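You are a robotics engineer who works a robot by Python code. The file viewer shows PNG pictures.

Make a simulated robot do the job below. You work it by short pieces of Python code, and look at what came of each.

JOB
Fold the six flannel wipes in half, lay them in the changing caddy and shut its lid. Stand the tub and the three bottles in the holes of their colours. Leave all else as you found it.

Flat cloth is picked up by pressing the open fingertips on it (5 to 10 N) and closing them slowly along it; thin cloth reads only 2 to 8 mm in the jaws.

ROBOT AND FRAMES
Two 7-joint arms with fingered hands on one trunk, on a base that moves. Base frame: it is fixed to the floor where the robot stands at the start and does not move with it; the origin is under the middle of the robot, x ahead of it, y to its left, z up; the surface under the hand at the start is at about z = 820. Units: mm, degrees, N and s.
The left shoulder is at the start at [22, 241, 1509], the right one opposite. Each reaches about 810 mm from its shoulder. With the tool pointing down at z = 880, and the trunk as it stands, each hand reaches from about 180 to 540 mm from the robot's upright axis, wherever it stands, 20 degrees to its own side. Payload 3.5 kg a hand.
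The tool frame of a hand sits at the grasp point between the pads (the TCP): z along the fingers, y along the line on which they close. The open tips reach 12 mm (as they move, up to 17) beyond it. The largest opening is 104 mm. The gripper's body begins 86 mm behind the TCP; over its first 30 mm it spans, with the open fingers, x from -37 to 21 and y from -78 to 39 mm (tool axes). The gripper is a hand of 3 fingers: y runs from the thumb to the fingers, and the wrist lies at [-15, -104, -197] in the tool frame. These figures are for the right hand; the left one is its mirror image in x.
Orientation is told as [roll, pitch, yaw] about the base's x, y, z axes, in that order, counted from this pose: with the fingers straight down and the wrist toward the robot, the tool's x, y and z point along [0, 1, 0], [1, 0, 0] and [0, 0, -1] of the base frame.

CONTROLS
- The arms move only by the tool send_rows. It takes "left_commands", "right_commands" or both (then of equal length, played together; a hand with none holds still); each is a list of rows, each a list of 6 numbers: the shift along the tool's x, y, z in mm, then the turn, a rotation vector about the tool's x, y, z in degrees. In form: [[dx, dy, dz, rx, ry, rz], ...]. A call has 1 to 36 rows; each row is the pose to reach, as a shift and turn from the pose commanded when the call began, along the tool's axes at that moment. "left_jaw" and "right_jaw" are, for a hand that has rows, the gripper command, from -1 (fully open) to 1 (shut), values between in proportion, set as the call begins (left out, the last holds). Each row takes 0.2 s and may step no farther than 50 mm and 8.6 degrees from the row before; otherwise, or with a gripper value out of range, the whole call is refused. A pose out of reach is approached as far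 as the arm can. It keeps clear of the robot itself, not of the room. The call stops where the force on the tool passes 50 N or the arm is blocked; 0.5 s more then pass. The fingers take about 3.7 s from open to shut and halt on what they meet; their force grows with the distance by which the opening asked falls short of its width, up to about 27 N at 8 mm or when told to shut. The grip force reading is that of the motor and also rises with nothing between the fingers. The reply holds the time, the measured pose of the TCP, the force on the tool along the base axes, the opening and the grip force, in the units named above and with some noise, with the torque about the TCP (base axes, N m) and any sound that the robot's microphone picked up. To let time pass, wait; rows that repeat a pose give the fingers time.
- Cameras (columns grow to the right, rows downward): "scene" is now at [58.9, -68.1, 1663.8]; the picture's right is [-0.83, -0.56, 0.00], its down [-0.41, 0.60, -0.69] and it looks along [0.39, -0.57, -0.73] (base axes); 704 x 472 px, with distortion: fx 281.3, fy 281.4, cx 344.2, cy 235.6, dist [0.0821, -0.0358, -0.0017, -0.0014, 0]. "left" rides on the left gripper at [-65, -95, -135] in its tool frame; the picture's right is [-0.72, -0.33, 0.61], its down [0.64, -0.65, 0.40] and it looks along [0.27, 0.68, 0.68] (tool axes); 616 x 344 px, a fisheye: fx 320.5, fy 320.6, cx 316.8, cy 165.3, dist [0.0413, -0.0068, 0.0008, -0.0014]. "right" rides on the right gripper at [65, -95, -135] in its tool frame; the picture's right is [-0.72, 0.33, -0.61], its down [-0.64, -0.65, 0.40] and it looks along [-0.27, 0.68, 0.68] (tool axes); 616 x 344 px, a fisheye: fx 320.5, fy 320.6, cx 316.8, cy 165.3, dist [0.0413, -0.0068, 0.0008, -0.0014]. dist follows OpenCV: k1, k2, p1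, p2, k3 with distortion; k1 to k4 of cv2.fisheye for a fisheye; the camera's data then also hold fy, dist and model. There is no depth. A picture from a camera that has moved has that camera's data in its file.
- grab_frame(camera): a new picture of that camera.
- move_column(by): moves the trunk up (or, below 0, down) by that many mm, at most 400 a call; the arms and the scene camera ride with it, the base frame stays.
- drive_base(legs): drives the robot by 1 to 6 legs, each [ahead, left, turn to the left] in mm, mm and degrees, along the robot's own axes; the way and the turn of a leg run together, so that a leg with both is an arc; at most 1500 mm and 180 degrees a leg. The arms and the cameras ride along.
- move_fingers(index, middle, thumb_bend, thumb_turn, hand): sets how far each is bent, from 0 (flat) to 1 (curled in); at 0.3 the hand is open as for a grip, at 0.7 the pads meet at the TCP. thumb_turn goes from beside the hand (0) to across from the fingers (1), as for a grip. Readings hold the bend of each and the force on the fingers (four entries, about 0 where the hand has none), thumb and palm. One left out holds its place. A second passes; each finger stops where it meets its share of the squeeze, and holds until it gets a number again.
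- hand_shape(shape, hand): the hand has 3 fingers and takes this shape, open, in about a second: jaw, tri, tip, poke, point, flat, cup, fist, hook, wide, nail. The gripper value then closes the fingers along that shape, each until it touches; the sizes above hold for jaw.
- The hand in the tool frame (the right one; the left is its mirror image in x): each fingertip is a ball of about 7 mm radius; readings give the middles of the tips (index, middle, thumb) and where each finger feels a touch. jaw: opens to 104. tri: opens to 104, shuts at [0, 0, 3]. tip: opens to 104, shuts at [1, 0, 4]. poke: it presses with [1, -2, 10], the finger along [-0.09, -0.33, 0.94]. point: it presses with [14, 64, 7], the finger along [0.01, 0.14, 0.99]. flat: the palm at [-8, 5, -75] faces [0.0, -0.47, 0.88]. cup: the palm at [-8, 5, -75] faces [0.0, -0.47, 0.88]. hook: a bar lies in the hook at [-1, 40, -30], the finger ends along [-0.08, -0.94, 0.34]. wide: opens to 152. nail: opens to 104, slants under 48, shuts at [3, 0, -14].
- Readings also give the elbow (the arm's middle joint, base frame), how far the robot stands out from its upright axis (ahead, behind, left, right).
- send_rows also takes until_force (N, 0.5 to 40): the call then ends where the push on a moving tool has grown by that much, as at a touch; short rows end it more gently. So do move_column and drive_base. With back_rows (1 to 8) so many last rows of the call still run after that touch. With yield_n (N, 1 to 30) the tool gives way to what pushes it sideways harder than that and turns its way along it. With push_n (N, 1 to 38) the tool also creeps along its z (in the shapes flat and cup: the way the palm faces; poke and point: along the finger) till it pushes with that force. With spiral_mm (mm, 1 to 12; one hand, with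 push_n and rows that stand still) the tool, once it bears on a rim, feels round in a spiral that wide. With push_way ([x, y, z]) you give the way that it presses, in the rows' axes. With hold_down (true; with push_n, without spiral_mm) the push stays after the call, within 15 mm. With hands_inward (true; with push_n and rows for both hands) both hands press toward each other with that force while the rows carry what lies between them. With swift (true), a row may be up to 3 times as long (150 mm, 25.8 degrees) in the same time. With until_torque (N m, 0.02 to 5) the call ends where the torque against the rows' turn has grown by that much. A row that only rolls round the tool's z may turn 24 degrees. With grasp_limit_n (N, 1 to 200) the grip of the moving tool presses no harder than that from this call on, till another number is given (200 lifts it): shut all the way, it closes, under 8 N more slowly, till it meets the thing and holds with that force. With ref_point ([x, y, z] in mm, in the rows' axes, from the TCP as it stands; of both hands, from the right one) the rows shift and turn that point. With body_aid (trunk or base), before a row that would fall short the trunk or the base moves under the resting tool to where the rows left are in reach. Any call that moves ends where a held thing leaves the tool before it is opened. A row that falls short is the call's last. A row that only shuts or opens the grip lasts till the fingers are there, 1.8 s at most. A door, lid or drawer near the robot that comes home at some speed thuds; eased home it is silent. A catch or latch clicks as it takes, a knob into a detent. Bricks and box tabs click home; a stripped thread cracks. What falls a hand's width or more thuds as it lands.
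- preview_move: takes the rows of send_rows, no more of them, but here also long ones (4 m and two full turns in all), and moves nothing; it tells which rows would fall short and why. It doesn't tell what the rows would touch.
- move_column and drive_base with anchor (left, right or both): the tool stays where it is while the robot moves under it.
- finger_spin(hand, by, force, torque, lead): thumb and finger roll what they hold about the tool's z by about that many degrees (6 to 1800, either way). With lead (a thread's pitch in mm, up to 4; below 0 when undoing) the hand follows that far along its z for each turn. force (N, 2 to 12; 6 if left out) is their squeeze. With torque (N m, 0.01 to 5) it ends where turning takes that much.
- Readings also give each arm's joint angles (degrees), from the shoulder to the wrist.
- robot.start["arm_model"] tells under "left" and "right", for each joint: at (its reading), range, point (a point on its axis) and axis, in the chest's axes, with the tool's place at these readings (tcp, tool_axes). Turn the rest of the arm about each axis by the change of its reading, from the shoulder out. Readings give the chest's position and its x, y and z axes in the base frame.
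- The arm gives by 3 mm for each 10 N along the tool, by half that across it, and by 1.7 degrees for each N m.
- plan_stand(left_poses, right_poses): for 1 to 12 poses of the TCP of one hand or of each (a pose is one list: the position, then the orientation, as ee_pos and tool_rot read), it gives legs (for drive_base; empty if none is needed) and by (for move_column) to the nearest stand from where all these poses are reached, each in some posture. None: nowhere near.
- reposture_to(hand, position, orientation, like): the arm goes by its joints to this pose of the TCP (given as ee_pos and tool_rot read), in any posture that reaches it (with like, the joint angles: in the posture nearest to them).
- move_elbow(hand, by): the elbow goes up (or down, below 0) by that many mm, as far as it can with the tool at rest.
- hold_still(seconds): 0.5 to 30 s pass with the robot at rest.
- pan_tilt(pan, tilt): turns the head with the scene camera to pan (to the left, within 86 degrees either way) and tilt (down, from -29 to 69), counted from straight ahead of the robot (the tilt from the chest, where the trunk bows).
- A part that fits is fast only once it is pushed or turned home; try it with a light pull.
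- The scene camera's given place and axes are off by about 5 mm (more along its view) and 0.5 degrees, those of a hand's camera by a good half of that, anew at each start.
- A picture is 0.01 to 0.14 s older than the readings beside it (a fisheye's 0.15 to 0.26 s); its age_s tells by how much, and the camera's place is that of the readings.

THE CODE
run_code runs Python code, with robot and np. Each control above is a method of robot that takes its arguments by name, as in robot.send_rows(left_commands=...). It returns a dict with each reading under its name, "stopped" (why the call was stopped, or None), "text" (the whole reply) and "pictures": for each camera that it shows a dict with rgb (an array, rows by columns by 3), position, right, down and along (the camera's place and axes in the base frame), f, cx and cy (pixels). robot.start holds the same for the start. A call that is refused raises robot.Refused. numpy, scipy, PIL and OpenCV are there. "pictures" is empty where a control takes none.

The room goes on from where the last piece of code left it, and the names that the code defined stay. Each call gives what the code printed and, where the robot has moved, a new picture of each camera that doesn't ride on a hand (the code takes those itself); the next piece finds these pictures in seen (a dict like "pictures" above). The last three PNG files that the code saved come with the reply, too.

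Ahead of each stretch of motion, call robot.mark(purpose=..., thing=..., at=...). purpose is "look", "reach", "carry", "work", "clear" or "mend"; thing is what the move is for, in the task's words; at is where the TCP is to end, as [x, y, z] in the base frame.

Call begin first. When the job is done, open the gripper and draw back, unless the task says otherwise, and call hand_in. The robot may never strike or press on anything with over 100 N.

Request:
begin()

```text
The code runs in /workdir/runs/start0.
time: 0.0
left_ee_pos: [283.2, -10.1, 1051.6]
left_tool_rot: [0.0, 0.0, 0.0]
left_wrist_force: [0.0, 0.0, 0.0]
left_moment: [0.0, 0.0, 0.0]
left_finger_gap: 103.6
left_grip_force: 0.0
left_shape: jaw
left_bend: [0.3, 0.3, 0.3, 0.97]
left_finger forces: [0.0, 0.0, 0.0, 0.0, 0.1, 0.1]
left_fingertips: [[-5.8, 58.1, 2.6], [11.0, 59.1, 3.8], [0.3, -58.8, 2.0]]
left_joint angles: [2.1, 6.1, -60.4, 108.8, -27.4, -85.5, 58.7]
left_elbow: [45.0, 248.0, 1207.0]
right_ee_pos: [357.0, -430.3, 1029.9]
right_tool_rot: [0.0, 0.0, 0.0]
right_wrist_force: [0.0, 0.0, 0.0]
right_moment: [0.0, 0.0, 0.0]
right_finger_gap: 103.6
right_grip_force: 0.0
right_shape: jaw
right_bend: [0.3, 0.3, 0.3, 0.97]
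right_finger forces: [0.0, 0.1, 0.1, 0.1, 0.1, 0.0]
right_fingertips: [[6.3, 57.9, 2.6], [-11.2, 59.0, 4.3], [0.3, -58.5, 1.5]]
right_joint angles: [-16.2, 32.1, 12.0, 99.7, 37.6, -51.4, -6.2]
right_elbow: [-23.0, -406.0, 1260.0]
trunk travel left (down, up): [-604.0, 150.0]
robot x, y, heading: [-0.8, -0.8, -0.3]
stands out: [430.0, 240.0, 320.0, 490.0]
chest position: [1.9, 0.0, 1509.7]
chest axes: [[1.0, 0.0, -0.0052], [0.0, 1.0, 0.0], [0.0052, 0.0, 1.0]]
head pan, tilt: [-55.7, 46.6]
at 0 s; pictures: scene
```

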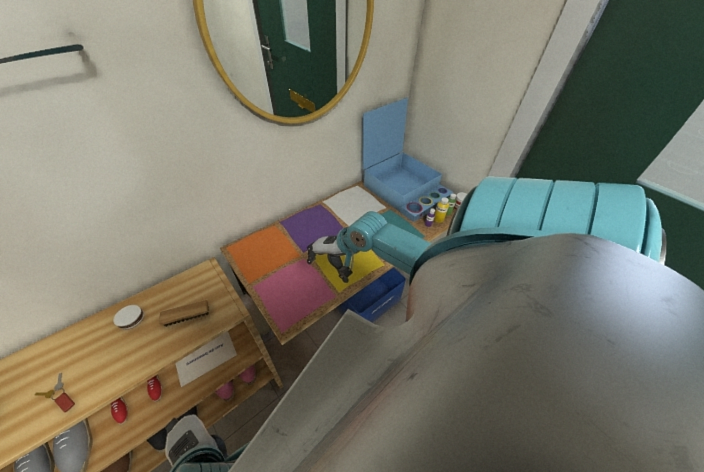

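```python
import numpy as np, cv2, json
from PIL import Image
print(robot.start.keys())
print(robot.start['arm_model'])
p=robot.start['pictures']['scene']
print({k:v for k,v in p.items() if k!='rgb'})
def save(rgb,name,scale=1,crop=None):
    im=rgb if crop is None else rgb[crop[1]:crop[3],crop[0]:crop[2]]
    im=cv2.resize(im,None,fx=scale,fy=scale,interpolation=cv2.INTER_CUBIC)
    Image.fromarray(im).save(name)
save(p['rgb'],'a.png',4,(200,80,500,360))
for c in ['left','right']:
    r=robot.grab_frame(camera=c)
    print(r.keys())
    q=r['pictures'][c]
    print({k:v for k,v in q.items() if k!='rgb'})
    save(q['rgb'],c+'.png',2)
```

```text
dict_keys(['stopped', 'text', 'time', 'left_ee_pos', 'left_tool_rot', 'left_wrist_force', 'left_moment', 'left_finger_gap', 'left_grip_force', 'left_shape', 'left_bend', 'left_finger forces', 'left_fingertips', 'left_joint angles', 'left_elbow', 'right_ee_pos', 'right_tool_rot', 'right_wrist_force', 'right_moment', 'right_finger_gap', 'right_grip_force', 'right_shape', 'right_bend', 'right_finger forces', 'right_fingertips', 'right_joint angles', 'right_elbow', 'trunk travel left (down, up)', 'robot x, y, heading', 'stands out', 'chest position', 'chest axes', 'head pan, tilt', 'pictures', 'arm_model'])
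{'left': {'at': [2.07, 6.07, -60.41, 108.83, -27.38, -85.5, 58.74], 'range': [[-66.0, 170.0], [-23.0, 147.0], [-147.0, 147.0], [2.0, 144.0], [-164.0, 164.0], [-115.0, 115.0], [-172.0, 172.0]], 'point': [[20.0, 173.5, 0.0], [20.0, 240.5, 0.0], [23.2, 250.1, -89.9], [45.1, 247.6, -301.8], [91.6, 166.5, -307.2], [178.4, 5.1, -259.8], [211.7, 5.1, -303.5]], 'axis': [[0.0, -1.0, 0.0], [0.9993, 0.0, 0.0361], [-0.0359, -0.1057, 0.9937], [-0.8671, -0.491, -0.0836], [-0.4586, 0.8525, -0.2507], [-0.6806, -0.5184, -0.5178], [-0.6056, 0.0003, 0.7958]], 'slides': [False, False, False, False, False, False, False], 'tcp': [283.7, -10.1, -456.5], 'tool_axes': [[0.0007, 1.0, 0.0002], [1.0, -0.0007, 0.0048], [0.0048, 0.0002, -1.0]]}, 'right': {'at': [-16.15, 32.11, 12.05, 99.74, 37.61, -51.42, -6.2], 'range': [[-66.0, 170.0], [-23.0, 147.0], [-147.0, 147.0], [2.0, 144.0], [-164.0, 164.0], [-115.0, 115.0], [-172.0, 172.0]], 'point': [[20.0, -173.5, 0.0], [20.0, -240.5, 0.0], [-1.3, -288.6, -73.6], [-23.2, -405.9, -250.1], [63.6, -429.4, -276.2], [252.2, -445.3, -281.1], [285.5, -445.4, -324.8]], 'axis': [[0.0, -1.0, 0.0], [-0.9605, 0.0, 0.2782], [-0.2356, -0.5316, -0.8136], [-0.0559, -0.8283, 0.5574], [0.9961, -0.0843, -0.0255], [-0.0858, -0.9942, -0.0648], [0.6057, -0.0004, -0.7957]], 'slides': [False, False, False, False, False, False, False], 'tcp': [357.6, -430.3, -477.8], 'tool_axes': [[-0.0001, 1.0, -0.0007], [1.0, 0.0002, 0.0048], [0.0048, -0.0007, -1.0]]}}
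{'position': array([  58.9,  -68.1, 1663.8]), 'right': array([-0.8265, -0.5629,  0.    ]), 'down': array([-0.409 ,  0.6006, -0.687 ]), 'along': array([ 0.3867, -0.5678, -0.7266]), 'f': 281.3, 'cx': 344.2, 'cy': 235.6, 'fy': 281.4, 'dist': array([ 0.0821, -0.0358, -0.0017, -0.0014,  0.    ]), 'model': 'radial', 'age_s': 0.048}
dict_keys(['stopped', 'text', 'taken', 'pictures'])
{'position': array([ 188.8,  -74.1, 1186.2]), 'right': array([-0.3261, -0.7192, -0.6135]), 'down': array([-0.6526,  0.6408, -0.4042]), 'along': array([ 0.6839,  0.2686, -0.6783]), 'f': 320.5, 'cx': 316.8, 'cy': 165.3, 'fy': 320.6, 'dist': array([ 0.0413, -0.0068,  0.0008, -0.0014]), 'model': 'fisheye', 'age_s': 0.175}
dict_keys(['stopped', 'text', 'taken', 'pictures'])
{'position': array([ 262.2, -364.8, 1164.6]), 'right': array([ 0.3267, -0.7186,  0.614 ]), 'down': array([-0.6523, -0.6415, -0.4038]), 'along': array([ 0.684 , -0.2686, -0.6782]), 'f': 320.5, 'cx': 316.8, 'cy': 165.3, 'fy': 320.6, 'dist': array([ 0.0413, -0.0068,  0.0008, -0.0014]), 'model': 'fisheye', 'age_s': 0.254}
at 0 s; pictures: a.png, left.png, right.png
```

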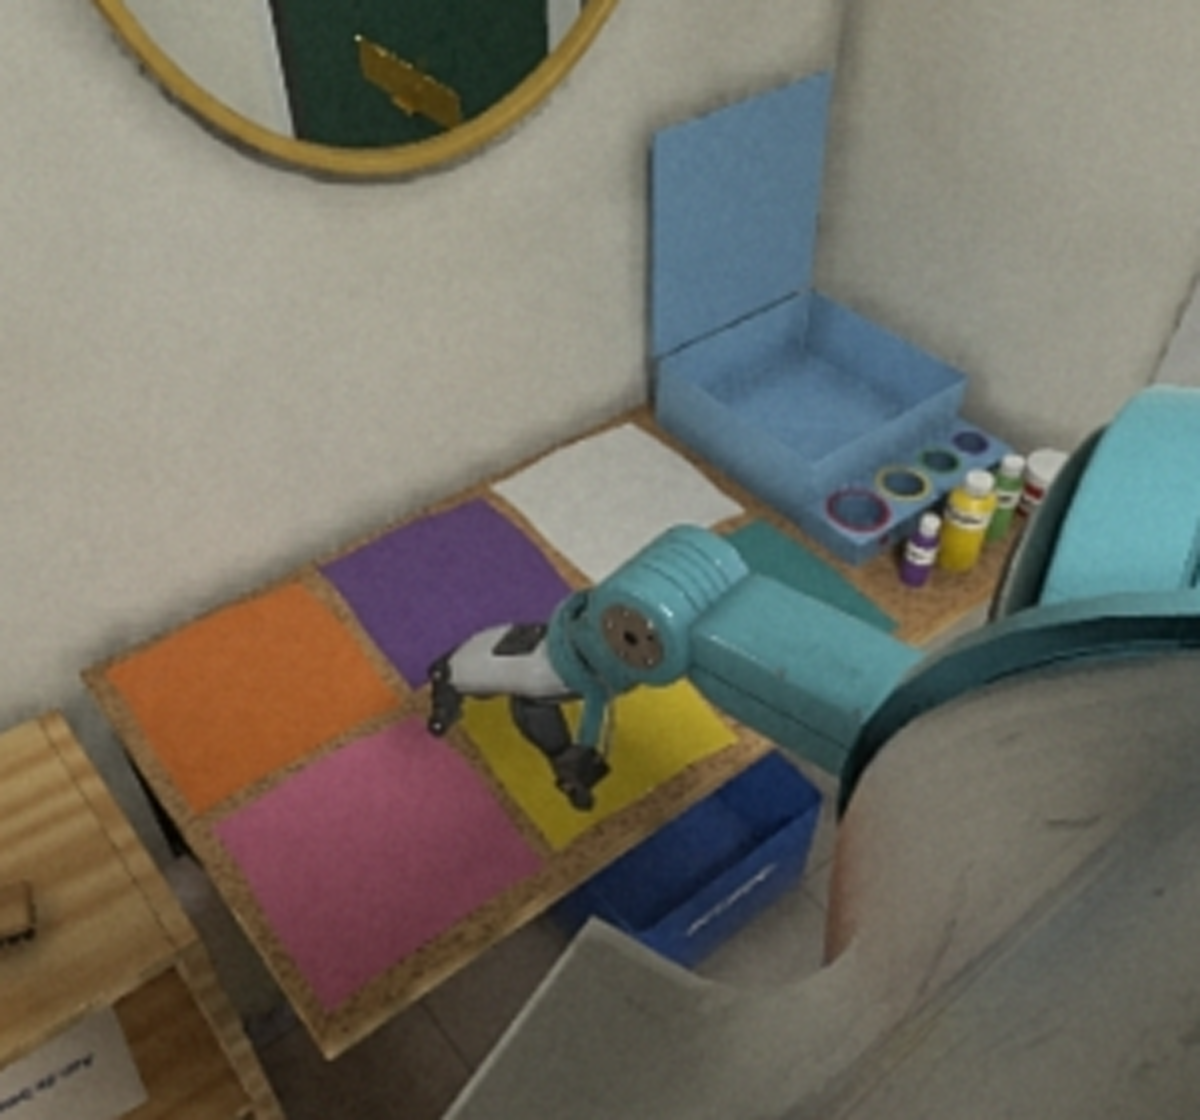

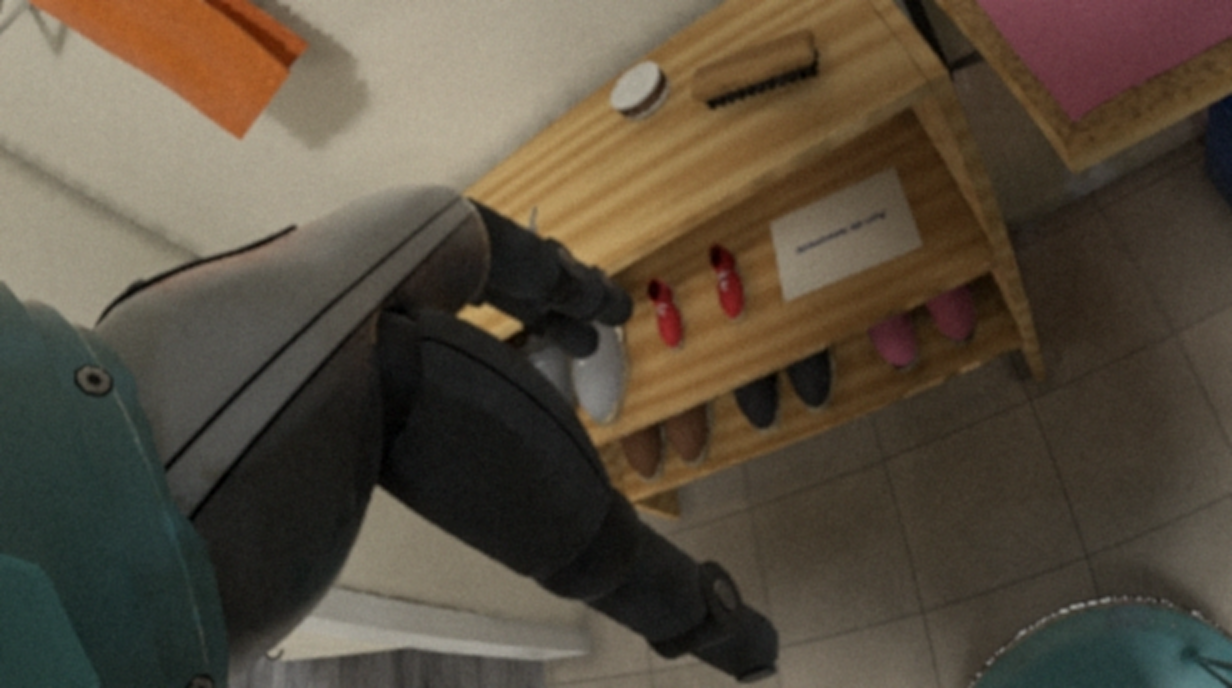

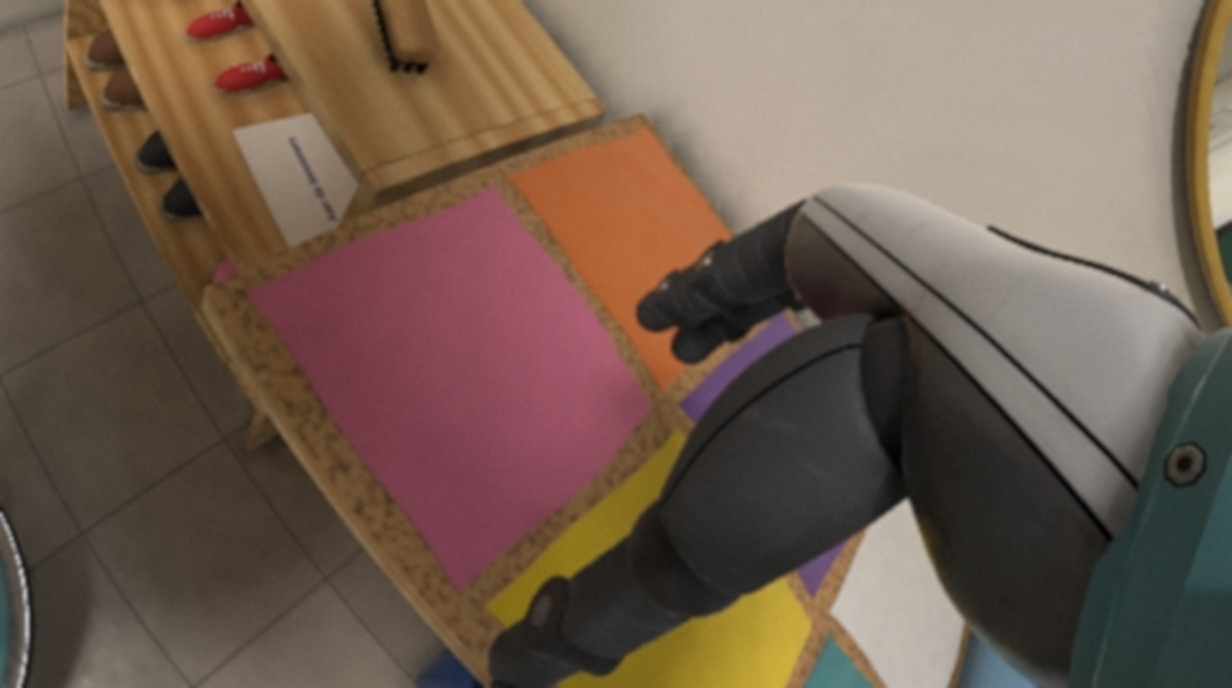

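```python
from scipy.spatial.transform import Rotation as Rot
def K(p): return np.array([[p['f'],0,p['cx']],[0,p['fy'],p['cy']],[0,0,1.]])
def Rc(p): return np.array([p['right'],p['down'],p['along']],float)
def proj(p,P):
    P=np.atleast_2d(np.array(P,float)); X=(P-p['position'])@Rc(p).T
    z=X[:,2]
    d=np.array(p['dist'],float)
    if p['model']=='fisheye':
        r=np.hypot(X[:,0],X[:,1]); th=np.arctan2(r,z)
        td=th*(1+d[0]*th**2+d[1]*th**4+d[2]*th**6+d[3]*th**8)
        s=td/np.maximum(r,1e-9); x=X[:,0]*s;y=X[:,1]*s
        bad=th>1.4
    else:
        zz=np.where(z>1e-3,z,1e-3)
        a=X[:,0]/zz;b=X[:,1]/zz;r2=a*a+b*b
        k=1+d[0]*r2+d[1]*r2**2+d[4]*r2**3
        x=a*k+2*d[2]*a*b+d[3]*(r2+2*a*a); y=b*k+d[2]*(r2+2*b*b)+2*d[3]*a*b
        bad=(z<=1e-3)|(r2>2.6)
    uv=np.stack([x*p['f']+p['cx'],y*p['fy']+p['cy']],1); uv[bad]=-1e4
    return uv
def ray(p,uv):
    uv=np.array(uv,float).reshape(-1,1,2)
    if p['model']=='fisheye':
        n=cv2.fisheye.undistortPoints(uv,K(p),np.array(p['dist'],float).reshape(4,1))
    else:
        n=cv2.undistortPointsIter(uv,K(p),np.array(p['dist'],float),None,None,(cv2.TERM_CRITERIA_COUNT|cv2.TERM_CRITERIA_EPS,100,1e-9))
    n=n.reshape(-1,2); d=np.c_[n,np.ones(len(n))]@Rc(p)
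    return d/np.linalg.norm(d,axis=1,keepdims=True)
def bp(p,uv,z=820):
    d=ray(p,uv); t=(z-p['position'][2])/d[:,2]
    return p['position']+d*t[:,None]
def tri(obs):
    A=np.zeros((3,3));b=np.zeros(3);L=[]
    for p,uv in obs:
        d=ray(p,uv)[0];M=np.eye(3)-np.outer(d,d);A+=M;b+=M@p['position'];L.append((M,p['position']))
    X=np.linalg.solve(A,b)
    return X,[round(float(np.linalg.norm(M@(X-o))),1) for M,o in L]
def ortho(p,xr,yr,z=820,s=1.0,grid=100,name=None,pts=None):
    # picture up = +x, picture left=+y
    xs=np.arange(xr[1],xr[0],-1/s); ys=np.arange(yr[1],yr[0],-1/s)
    X,Y=np.meshgrid(xs,ys,indexing='ij')
    uv=proj(p,np.c_[X.ravel(),Y.ravel(),np.full(X.size,z)]).astype(np.float32)
    im=cv2.remap(p['rgb'],uv[:,0].reshape(X.shape),uv[:,1].reshape(X.shape),cv2.INTER_CUBIC)
    raw=im.copy()
    if grid:
        for x in range(int(np.ceil(xr[0]/grid))*grid,int(xr[1]),grid):
            r=int(round((xr[1]-x)*s)); im[r:r+1,::3]=(255,255,255); cv2.putText(im,str(x),(2,r-2),0,0.4,(0,255,255),1)
        for y in range(int(np.ceil(yr[0]/grid))*grid,int(yr[1]),grid):
            c=int(round((yr[1]-y)*s)); im[::3,c:c+1]=(255,255,255); cv2.putText(im,str(y),(c+2,12),0,0.4,(0,255,255),1)
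    if pts is not None:
        for q in pts: cv2.circle(im,(int(round((yr[1]-q[1])*s)),int(round((xr[1]-q[0])*s))),3,(255,0,0),1)
    if name: Image.fromarray(im).save(name)
    return raw
S0=robot.start['pictures']['scene']
R0=robot.grab_frame(camera='right')['pictures']['right']
L0=robot.grab_frame(camera='left')['pictures']['left']
ortho(S0,(-200,1000),(-1600,300),820,0.8,name='a.png')
ortho(R0,(100,900),(-1200,0),820,1.0,name='b.png')
print(tri([(S0,(200+330/4,80+1040/4)),(R0,(205/2,290/2)),(L0,(1070/2,155/2))]))
print(tri([(S0,(200+327/4,80+1008/4)),(R0,(247/2,292/2)),(L0,(1075/2,122/2))]))
print(tri([(S0,(200+103/4,80+672/4)),(R0,(642/2,130/2))]))
```

```text
(array([ 414.09424285, -261.65734598,  816.30980814]), [4.7, 3.2, 1.6])
(array([ 429.21188316, -280.456167  ,  820.80766902]), [6.4, 3.4, 3.3])
(array([ 864.56741072, -414.90733198,  804.81994851]), [2.8, 2.8])
at 0 s; pictures: a.png, b.png
```

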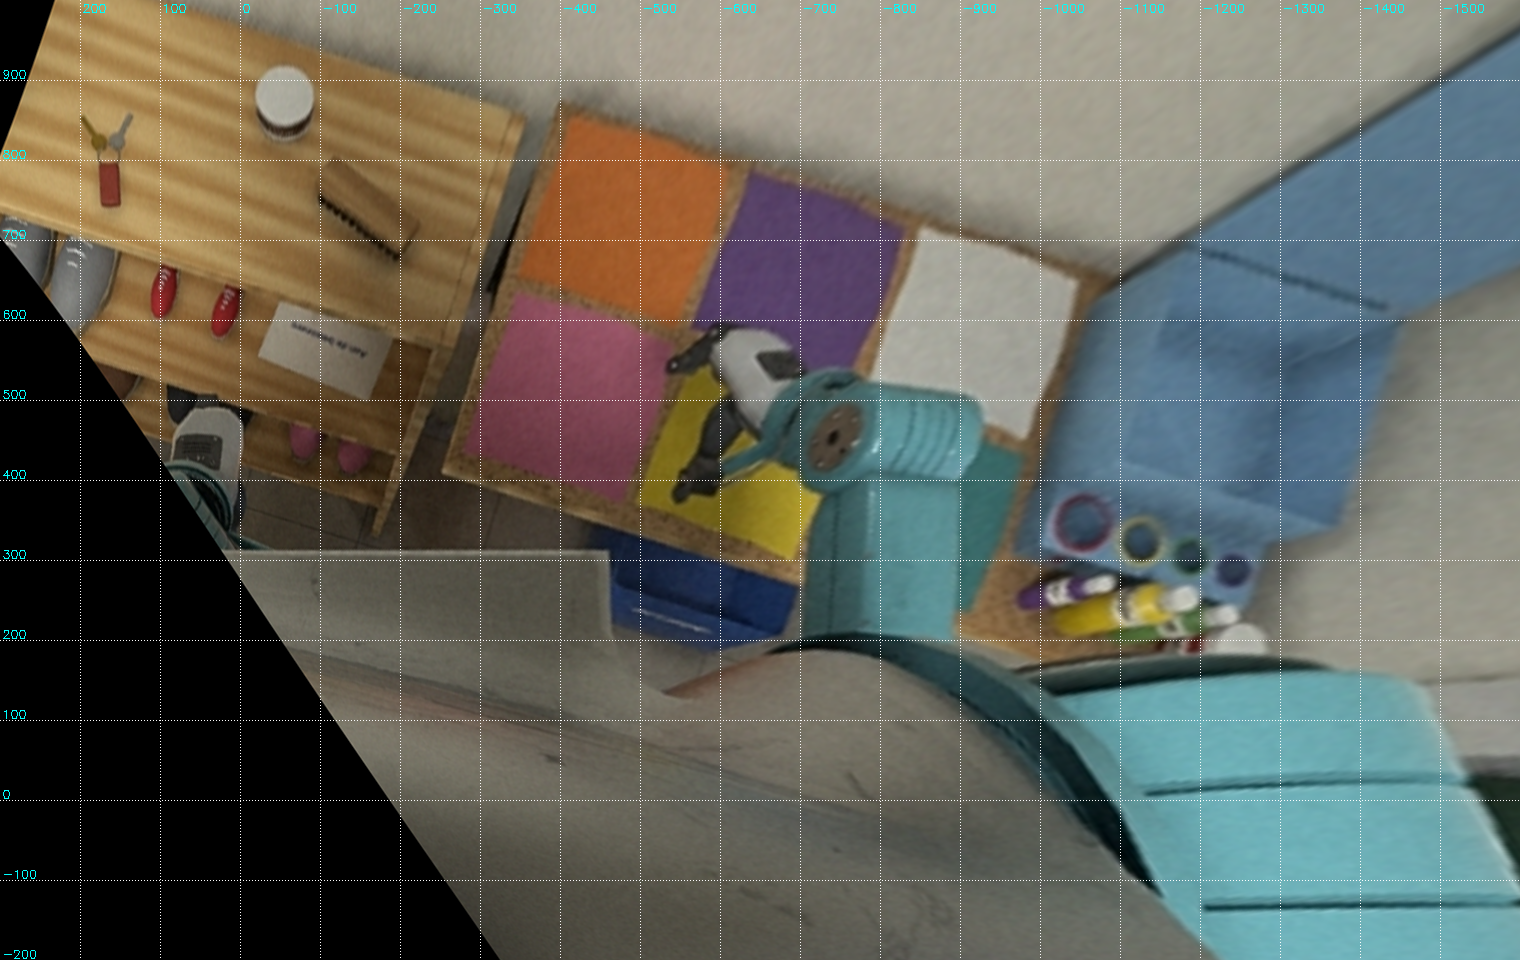

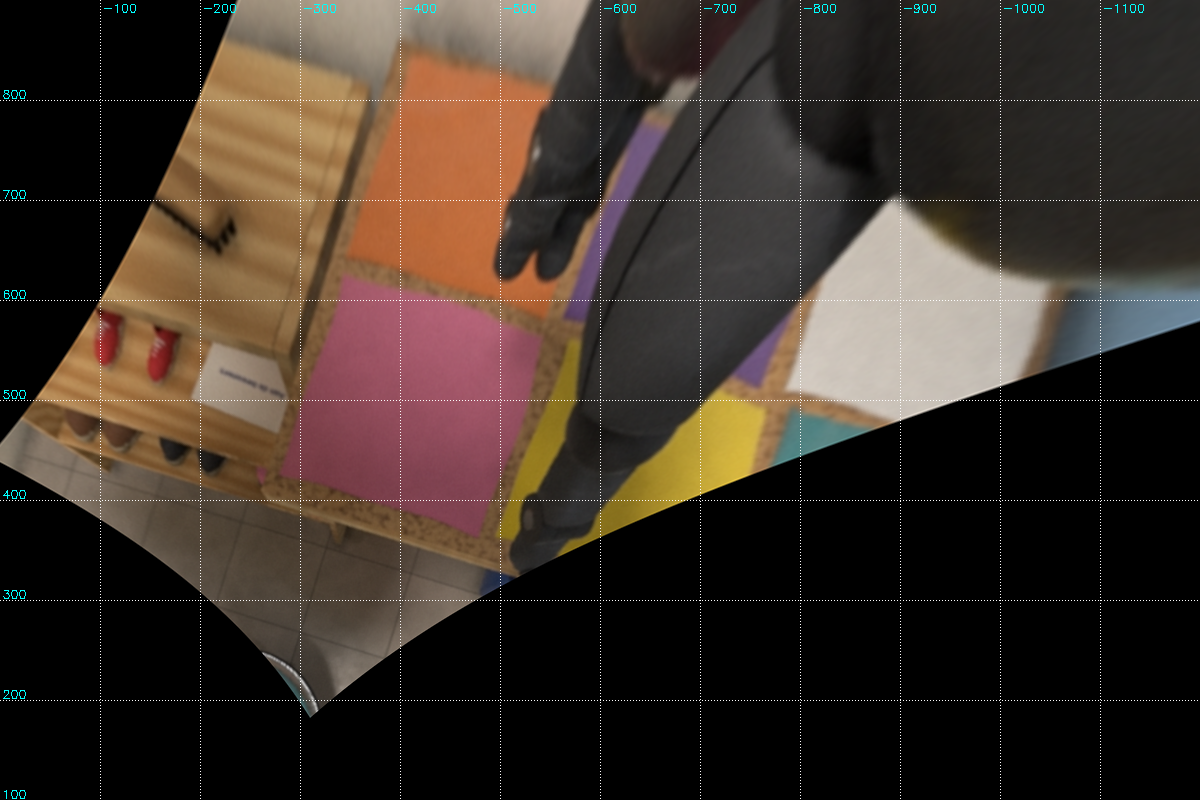

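```python
def c4(x,y): return (200+x/4-0.375,80+y/4-0.375)
A=bp(S0,c4(330,1040))[0];B=bp(S0,c4(905,645))[0];C=bp(S0,c4(82,675))[0];D=bp(S0,c4(645,405))[0]
print(A,B,C,D, np.degrees(np.arctan2(*(B-A)[[1,0]])),np.degrees(np.arctan2(*(D-C)[[1,0]])),np.degrees(np.arctan2(*(C-A)[[1,0]])))
TH=-17.5
def setframe(o,th):
    global O,TH,RT
    O=np.array([o[0],o[1],0.]);TH=th;RT=Rot.from_euler('z',th,degrees=True).as_matrix()
setframe((412,-256),-17.5)
def toT(P): return (np.array(P,float)-O)@RT
def toB(P): return np.array(P,float)@RT.T+O
np.set_printoptions(precision=1,suppress=True)
print('robot',toT([0,0,0]))
for n,uv,z in [('crate b1',(690,965),0),('crate b2',(805,880),0),('crate t2',(820,797),200),('crate t2',(820,797),250),('crate t3',(778,750),200),('caddy back left bottom',(655,418),820),('rack front left bottom',(857,568),820),('purple',(915,578),820),('yellow',(957,562),820)]:
    print(n,toT(bp(S0,c4(*uv),z)[0]))
for z in (880,890,900,910,920):
    print(z,[toT(bp(S0,c4(*uv),z)[0])[:2] for uv in [(657,360),(812,288),(967,378),(815,465)]])
for z in (200,250,300,350):
    print(z,[np.linalg.norm(bp(L0,uv,z)[0][:2]) for uv in [(550,300),(487,342),(615,322)]],[np.linalg.norm(bp(R0,uv,z)[0][:2]) for uv in [(0,255),(15,342)]])
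# room corner
for uv in [(422,10),(412,90),(404,150)]:
    d=ray(S0,uv)[0]; o=toT(S0['position']); dT=d@RT
    for U in (490,510): print(uv,U,o+dT*(U-o[0])/dT[0])
save(S0['rgb'],'a.png',2)
```

```text
[ 418.99951805 -263.16529894  820.        ] [ 219.01325434 -888.60779732  820.        ] [ 868.78501453 -398.23940998  820.        ] [  651.79235711 -1087.95495585   820.        ] -107.7317624404357 -107.46419122335915 -16.715424466709727
robot [-469.9  120.3    0. ]
crate b1 [ 153.  -581.6    0. ]
crate b2 [ 146.8 -833.9    0. ]
crate t2 [ 169.2 -849.7  200. ]
crate t2 [ 150.  -818.1  250. ]
crate t3 [ 273.8 -863.5  200. ]
caddy back left bottom [ 450.6 -713.5  820. ]
rack front left bottom [ 112.3 -708.   820. ]
purple [  63.7 -744.4  820. ]
yellow [  52.1 -798.6  820. ]
880 [array([ 477.7, -736.2]), array([  475.5, -1003.6]), array([ 218. , -997.9]), array([ 216.2, -739. ])]
890 [array([ 466.6, -725.8]), array([ 464.4, -989.9]), array([ 210.2, -984.2]), array([ 208.5, -728.6])]
900 [array([ 455.5, -715.5]), array([ 453.3, -976.1]), array([ 202.4, -970.5]), array([ 200.7, -718.3])]
910 [array([ 444.4, -705.2]), array([ 442.2, -962.4]), array([ 194.6, -956.9]), array([ 192.9, -707.9])]
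920 [array([ 433.3, -694.9]), array([ 431.1, -948.6]), array([ 186.8, -943.2]), array([ 185.1, -697.5])]
200 [np.float64(237.7699886016774), np.float64(236.00882457511491), np.float64(225.9988146071819)] [np.float64(235.2141042585955), np.float64(251.97503605210414)]
250 [np.float64(235.93436138875563), np.float64(231.33743644931693), np.float64(220.29037340772712)] [np.float64(242.37096009127796), np.float64(261.01240492049385)]
300 [np.float64(234.1046119537039), np.float64(226.910062698633), np.float64(214.9384341898396)] [np.float64(250.23643806679996), np.float64(270.2603554411491)]
350 [np.float64(232.28087919987044), np.float64(222.74125444154882), np.float64(209.97025939747724)] [np.float64(258.74592318440136), np.float64(279.69800034295633)]
(422, 10) 490 [ 490.  -991.8 1448.8]
(422, 10) 510 [  510.  -1015.9  1443.9]
(412, 90) 490 [  490.  -1012.4  1172.1]
(412, 90) 510 [  510. -1037.  1161.]
(404, 150) 490 [  490.  -1030.7   873.1]
(404, 150) 510 [  510.  -1055.6   855.1]
at 0 s; pictures: a.png
```

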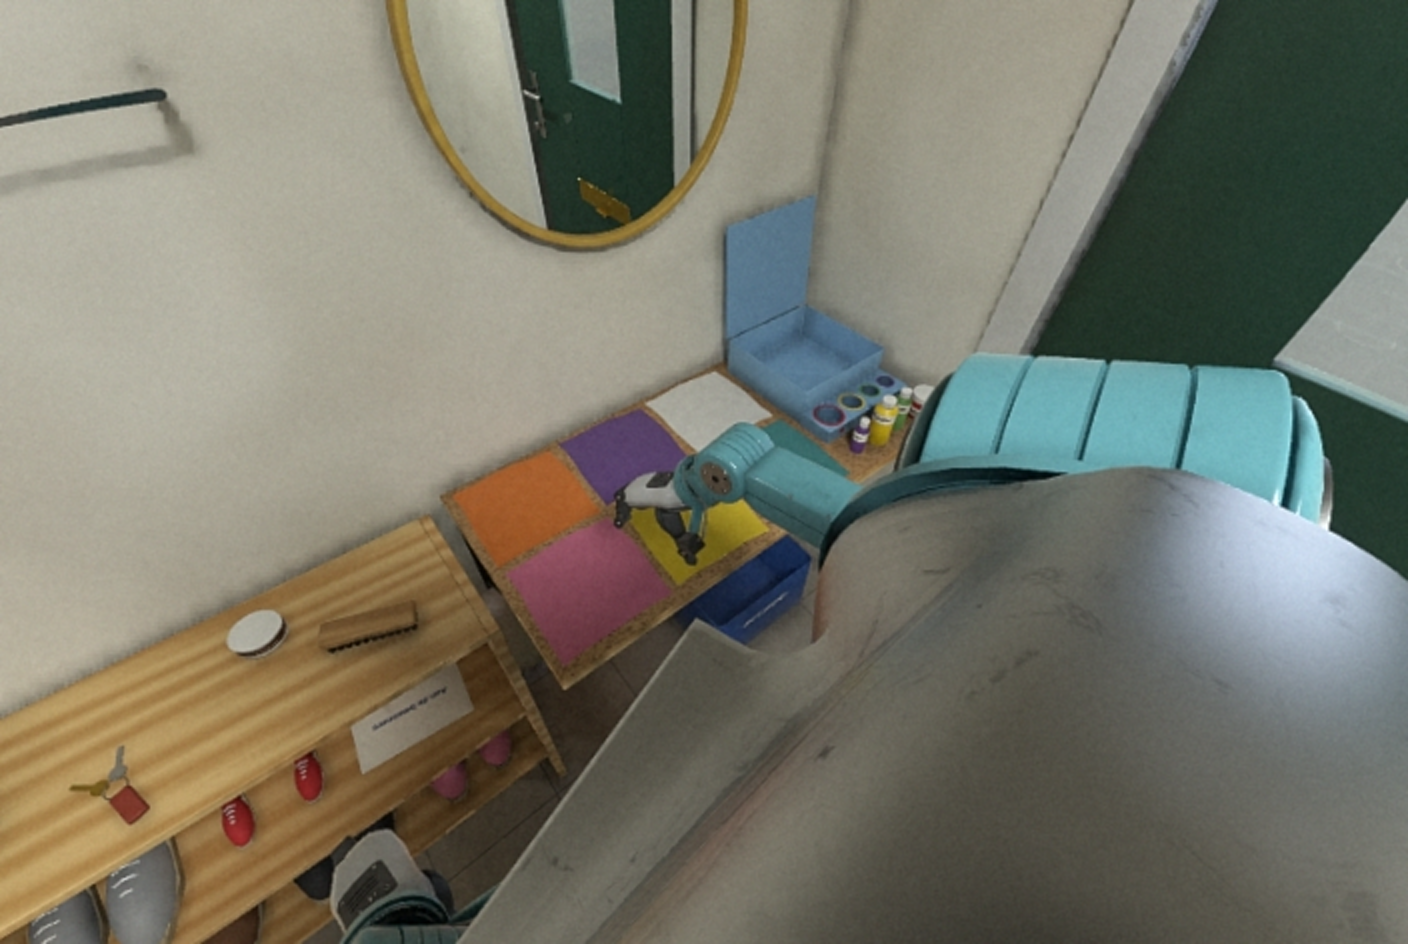

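```python
np.set_printoptions(precision=1,suppress=True)
R00=np.array([[0,1,0],[1,0,0],[0,0,-1.]]).T
def rpy2R(r): return Rot.from_euler('xyz',r,degrees=True).as_matrix()@R00
def R2rpy(R): return Rot.from_matrix(R@R00.T).as_euler('xyz',degrees=True)
def RTab(yaw=0,pitch=0,roll=0):
    # orientation counted in the table frame
    return RT@rpy2R([roll,pitch,yaw])
def pose6(pT,R): return [float(x) for x in np.r_[toB(pT),R2rpy(R)]]
for name,L,Rr in [('white two-hand',[pose6([450,-500,830],RTab()),pose6([260,-500,830],RTab())],[pose6([450,-680,830],RTab()),pose6([260,-680,830],RTab())]),
                 ('caddy two',[pose6([420,-760,840],RTab()),pose6([240,-760,950],RTab())],[pose6([420,-930,840],RTab()),pose6([240,-930,950],RTab())]),
                 ('right only',None,[pose6([420,-845,840],RTab()),pose6([240,-845,950],RTab()),pose6([450,-580,830],RTab()),pose6([40,-580,830],RTab())]),
                 ]:
    kw={'right_poses':Rr}
    if L: kw['left_poses']=L
    r=robot.plan_stand(**kw)
    print(name,r)
    if r.get('legs'):
        l=r['legs'][0]; print(toT([l[0],l[1],0]))
```

```text
white two-hand {'stopped': None, 'text': 'legs: [[75.0, -750.0, 0.0], [0.0, 0.0, -15.0]]\nby: -400.0', 'legs': [[75.0, -750.0, 0.0], [0.0, 0.0, -15.0]], 'by': -400.0, 'pictures': {}}
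[-172.9 -572.5    0. ]
caddy two {'stopped': None, 'text': 'legs: [[75.0, -900.0, 0.0], [0.0, 0.0, -30.0]]\nby: -300.0', 'legs': [[75.0, -900.0, 0.0], [0.0, 0.0, -30.0]], 'by': -300.0, 'pictures': {}}
[-127.7 -715.5    0. ]
right only {'stopped': None, 'text': 'legs: [[225.0, -525.0, 0.0], [0.0, 0.0, 15.0]]\nby: -300.0', 'legs': [[225.0, -525.0, 0.0], [0.0, 0.0, 15.0]], 'by': -300.0, 'pictures': {}}
[ -97.5 -312.8    0. ]
at 0 s; pictures: scene
```

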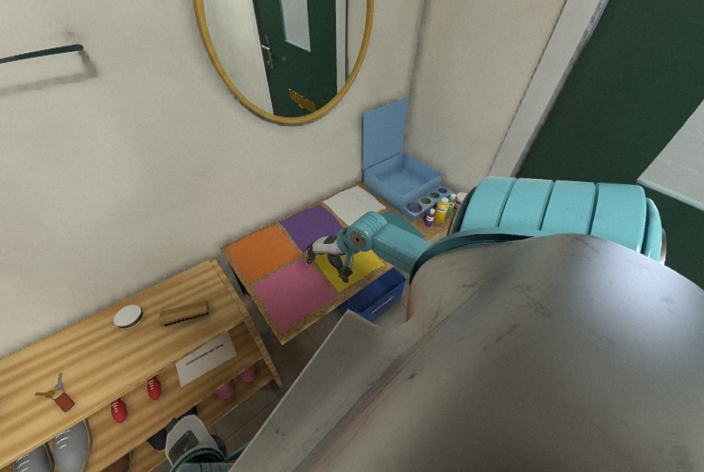

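```python
ST={}
def upd(r):
    for k,v in r.items():
        if k not in('pictures','text'): ST[k]=v
    return r
upd(robot.start)
def baseT():
    x,y,h=ST['robot x, y, heading']; return np.r_[toT([x,y,0])[:2],h-TH]
def leg_to(u,v,hT=0):
    x,y,h=ST['robot x, y, heading']; P=toB([u,v,0]); d=Rot.from_euler('z',-h,degrees=True).apply([P[0]-x,P[1]-y,0])
    th=np.radians(hT+TH-h)
    if abs(th)>1e-3:
        d=Rot.from_euler('z',-th/2).apply(d)*(th/2)/np.sin(th/2)
    return [float(d[0]),float(d[1]),float(np.degrees(th))]
def show(r,hands=('left','right')):
    upd(r)
    print('t',r.get('time'),'stopped',r.get('stopped'),'base',baseT(),'chest z',ST['chest position'][2],'out',ST['stands out'])
    for h in hands:
        print(' ',h,'T',toT(ST[h+'_ee_pos']),'rpyT',R2rpy(RT.T@rpy2R(ST[h+'_tool_rot'])),'F',np.array(ST[h+'_wrist_force'])@RT,'gap',ST[h+'_finger_gap'],'grip',ST[h+'_grip_force'],'elbowT',toT(ST[h+'_elbow']))
    for l in r['text'].split('\n'):
        if any(w in l.lower() for w in('sound','heard','short','thud','click','note','mean')): print('  >',l)
leg=leg_to(-280,-430,0);print(leg)
robot.mark(purpose='reach',thing='flannel wipes on the table',at=[float(x) for x in toB([77,-860,1030])])
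r=robot.drive_base(legs=[leg]);show(r)
robot.mark(purpose='look',thing='flannel wipes and changing caddy',at=ST['right_ee_pos'])
r=robot.pan_tilt(pan=-10,tilt=52);show(r)
print(r['text'])
S1=robot.grab_frame(camera='scene')['pictures']['scene']
save(S1['rgb'],'a.png',2)
```

```text
[106.55961084918873, -573.7100664841819, -17.2]
t 4.7 stopped None base [-275.6 -429.5    0.5] chest z 1509.9 out [430.0, 240.0, 330.0, 490.0]
  left T [   7.3 -435.4 1051.5] rpyT [0.  0.  0.4] F [-0.9 -0.8 -0.4] gap 103.6 grip 0.1 elbowT [-173.  -153.1 1221. ]
  right T [  84.4 -855.  1029.8] rpyT [0.  0.  0.5] F [ 0.2 -0.   0.1] gap 103.6 grip 0.1 elbowT [-295.1 -833.3 1260. ]
t 6.3 stopped None base [-275.7 -429.7    0.5] chest z 1509.9 out [430.0, 240.0, 340.0, 490.0]
  left T [   7.3 -435.2 1051.5] rpyT [0.  0.  0.4] F [-1.1 -1.1 -0.4] gap 103.6 grip 0.0 elbowT [-173.  -153.1 1221. ]
  right T [  84.5 -854.9 1029.9] rpyT [0.  0.  0.5] F [ 0.3 -0.  -0.3] gap 103.6 grip 0.0 elbowT [-295.1 -833.3 1260. ]
time: 6.3
left_ee_pos: [288.1, -673.3, 1051.5]
left_tool_rot: [0.0, 0.0, -17.1]
left_wrist_force: [-1.4, -0.7, -0.4]
left_moment: [0.07, -0.22, 0.09]
left_finger_gap: 103.6
left_grip_force: 0.0
left_shape: jaw
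left_bend: [0.3, 0.3, 0.3, 0.97]
left_finger forces: [0.0, 0.1, 0.0, 0.0, 0.1, 0.0]
left_fingertips: [[-5.8, 58.1, 2.6], [11.0, 59.1, 3.8], [0.3, -58.8, 2.0]]
left_joint angles: [14.9, 11.5, -73.4, 108.7, -18.2, -91.2, 72.4]
left_elbow: [201.0, -350.0, 1221.0]
right_ee_pos: [235.5, -1096.7, 1029.9]
right_tool_rot: [0.0, 0.0, -17.0]
right_wrist_force: [0.3, -0.1, -0.3]
right_moment: [0.01, 0.01, 0.01]
right_finger_gap: 103.6
right_grip_force: 0.0
right_shape: jaw
right_bend: [0.3, 0.3, 0.3, 0.97]
right_finger forces: [0.0, 0.1, 0.0, 0.0, 0.0, 0.0]
right_fingertips: [[6.3, 57.9, 2.6], [-11.2, 59.0, 4.3], [0.3, -58.5, 1.5]]
right_joint angles: [-16.1, 32.1, 12.0, 99.7, 37.6, -51.4, -6.2]
right_elbow: [-120.0, -962.0, 1260.0]
trunk travel left (down, up): [-604.0, 150.0]
robot x, y, heading: [19.9, -582.9, -17.0]
stands out: [430.0, 240.0, 340.0, 490.0]
chest position: [21.9, -581.3, 1509.9]
chest axes: [[0.9562, -0.2927, -0.0052], [0.2927, 0.9562, 0.0], [0.0049, -0.0015, 1.0]]
head pan, tilt: [-9.9, 52.0]
at 6 s; pictures: scene, a.png
```

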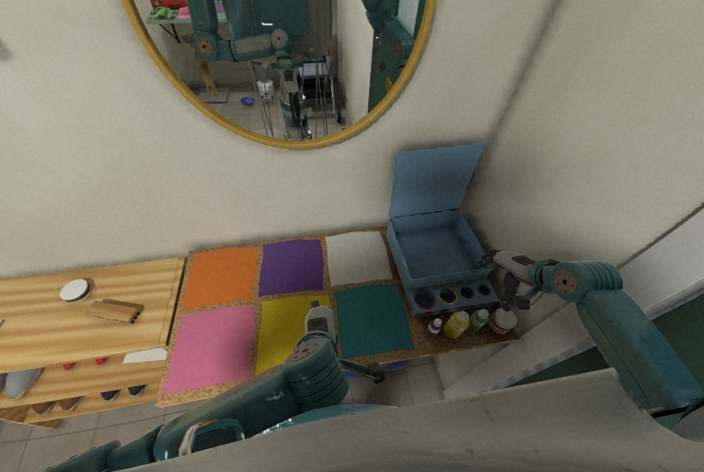

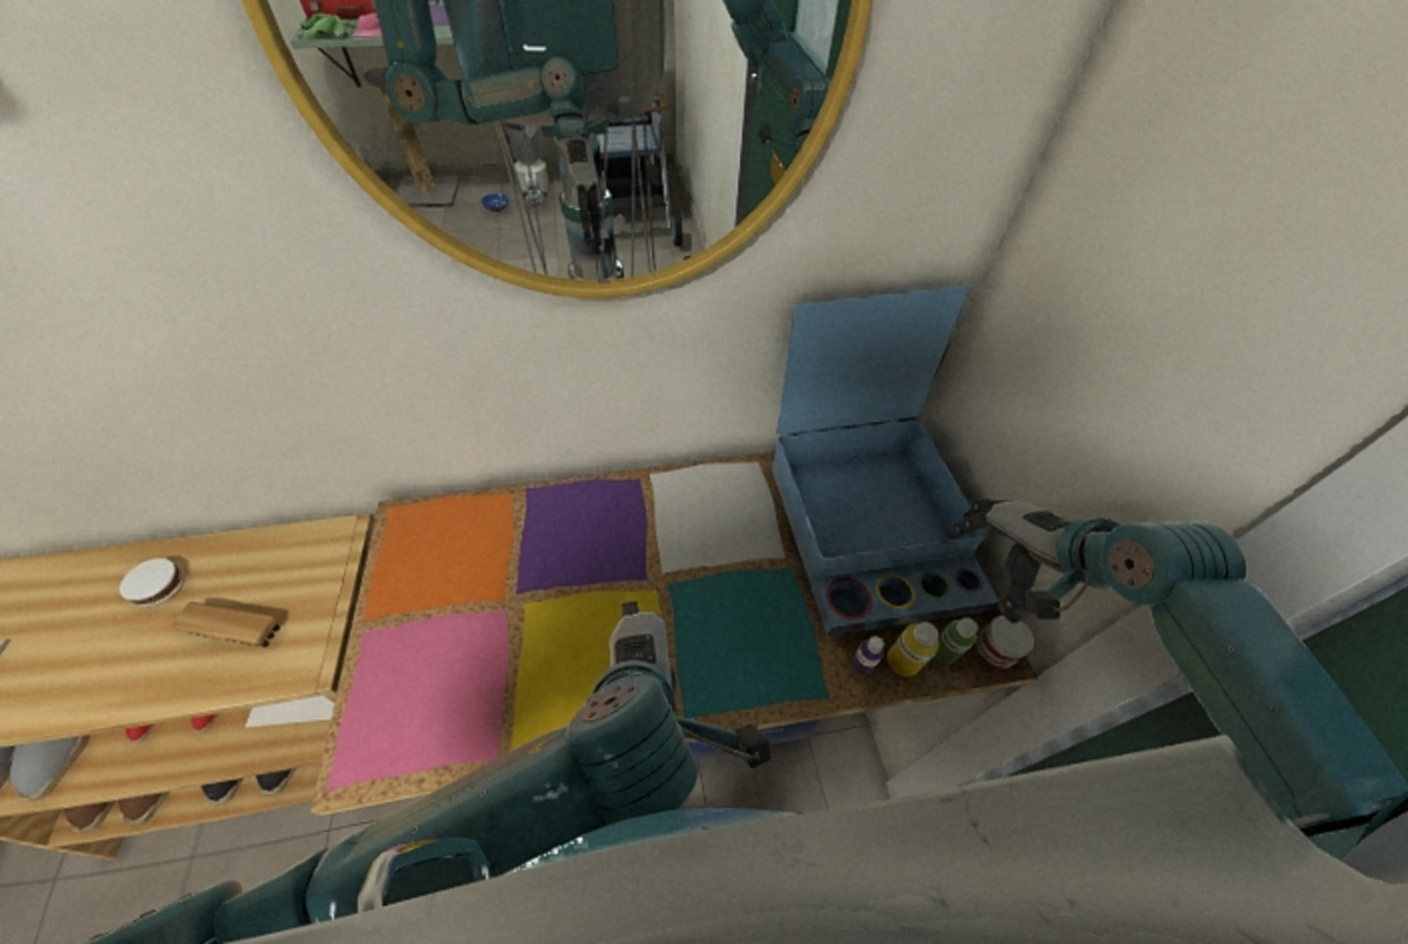

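```python
def orthoT(p,ur,vr,z=820,s=1.0,grid=100,name=None,pts=None,gain=1.0):
    q=dict(p); q['position']=toT(p['position']); 
    for k in('right','down','along'): q[k]=np.array(p[k])@RT
    if gain!=1: q['rgb']=np.clip(255*(p['rgb']/255.)**(1/gain),0,255).astype(np.uint8)
    return ortho(q,ur,vr,z,s,grid,name,pts)
def grab(c,n=1):
    ps=[robot.grab_frame(camera=c)['pictures'][c] for _ in range(n)]
    p=dict(ps[-1]); p['rgb']=np.mean([q['rgb'] for q in ps],0).round().astype(np.uint8); return p
def br(im,g=1.5): return np.clip(255*(im/255.)**(1/g),0,255).astype(np.uint8)
S1=grab('scene',6);R1=grab('right',4);L1=grab('left',4)
orthoT(S1,(-60,560),(-1100,60),820,1.3,name='a.png',gain=1.3)
save(br(R1['rgb']),'b.png',2)
save(br(S1['rgb']),'c.png',6,(370,135,540,350))
```

```text
at 6 s; pictures: a.png, b.png, c.png
```

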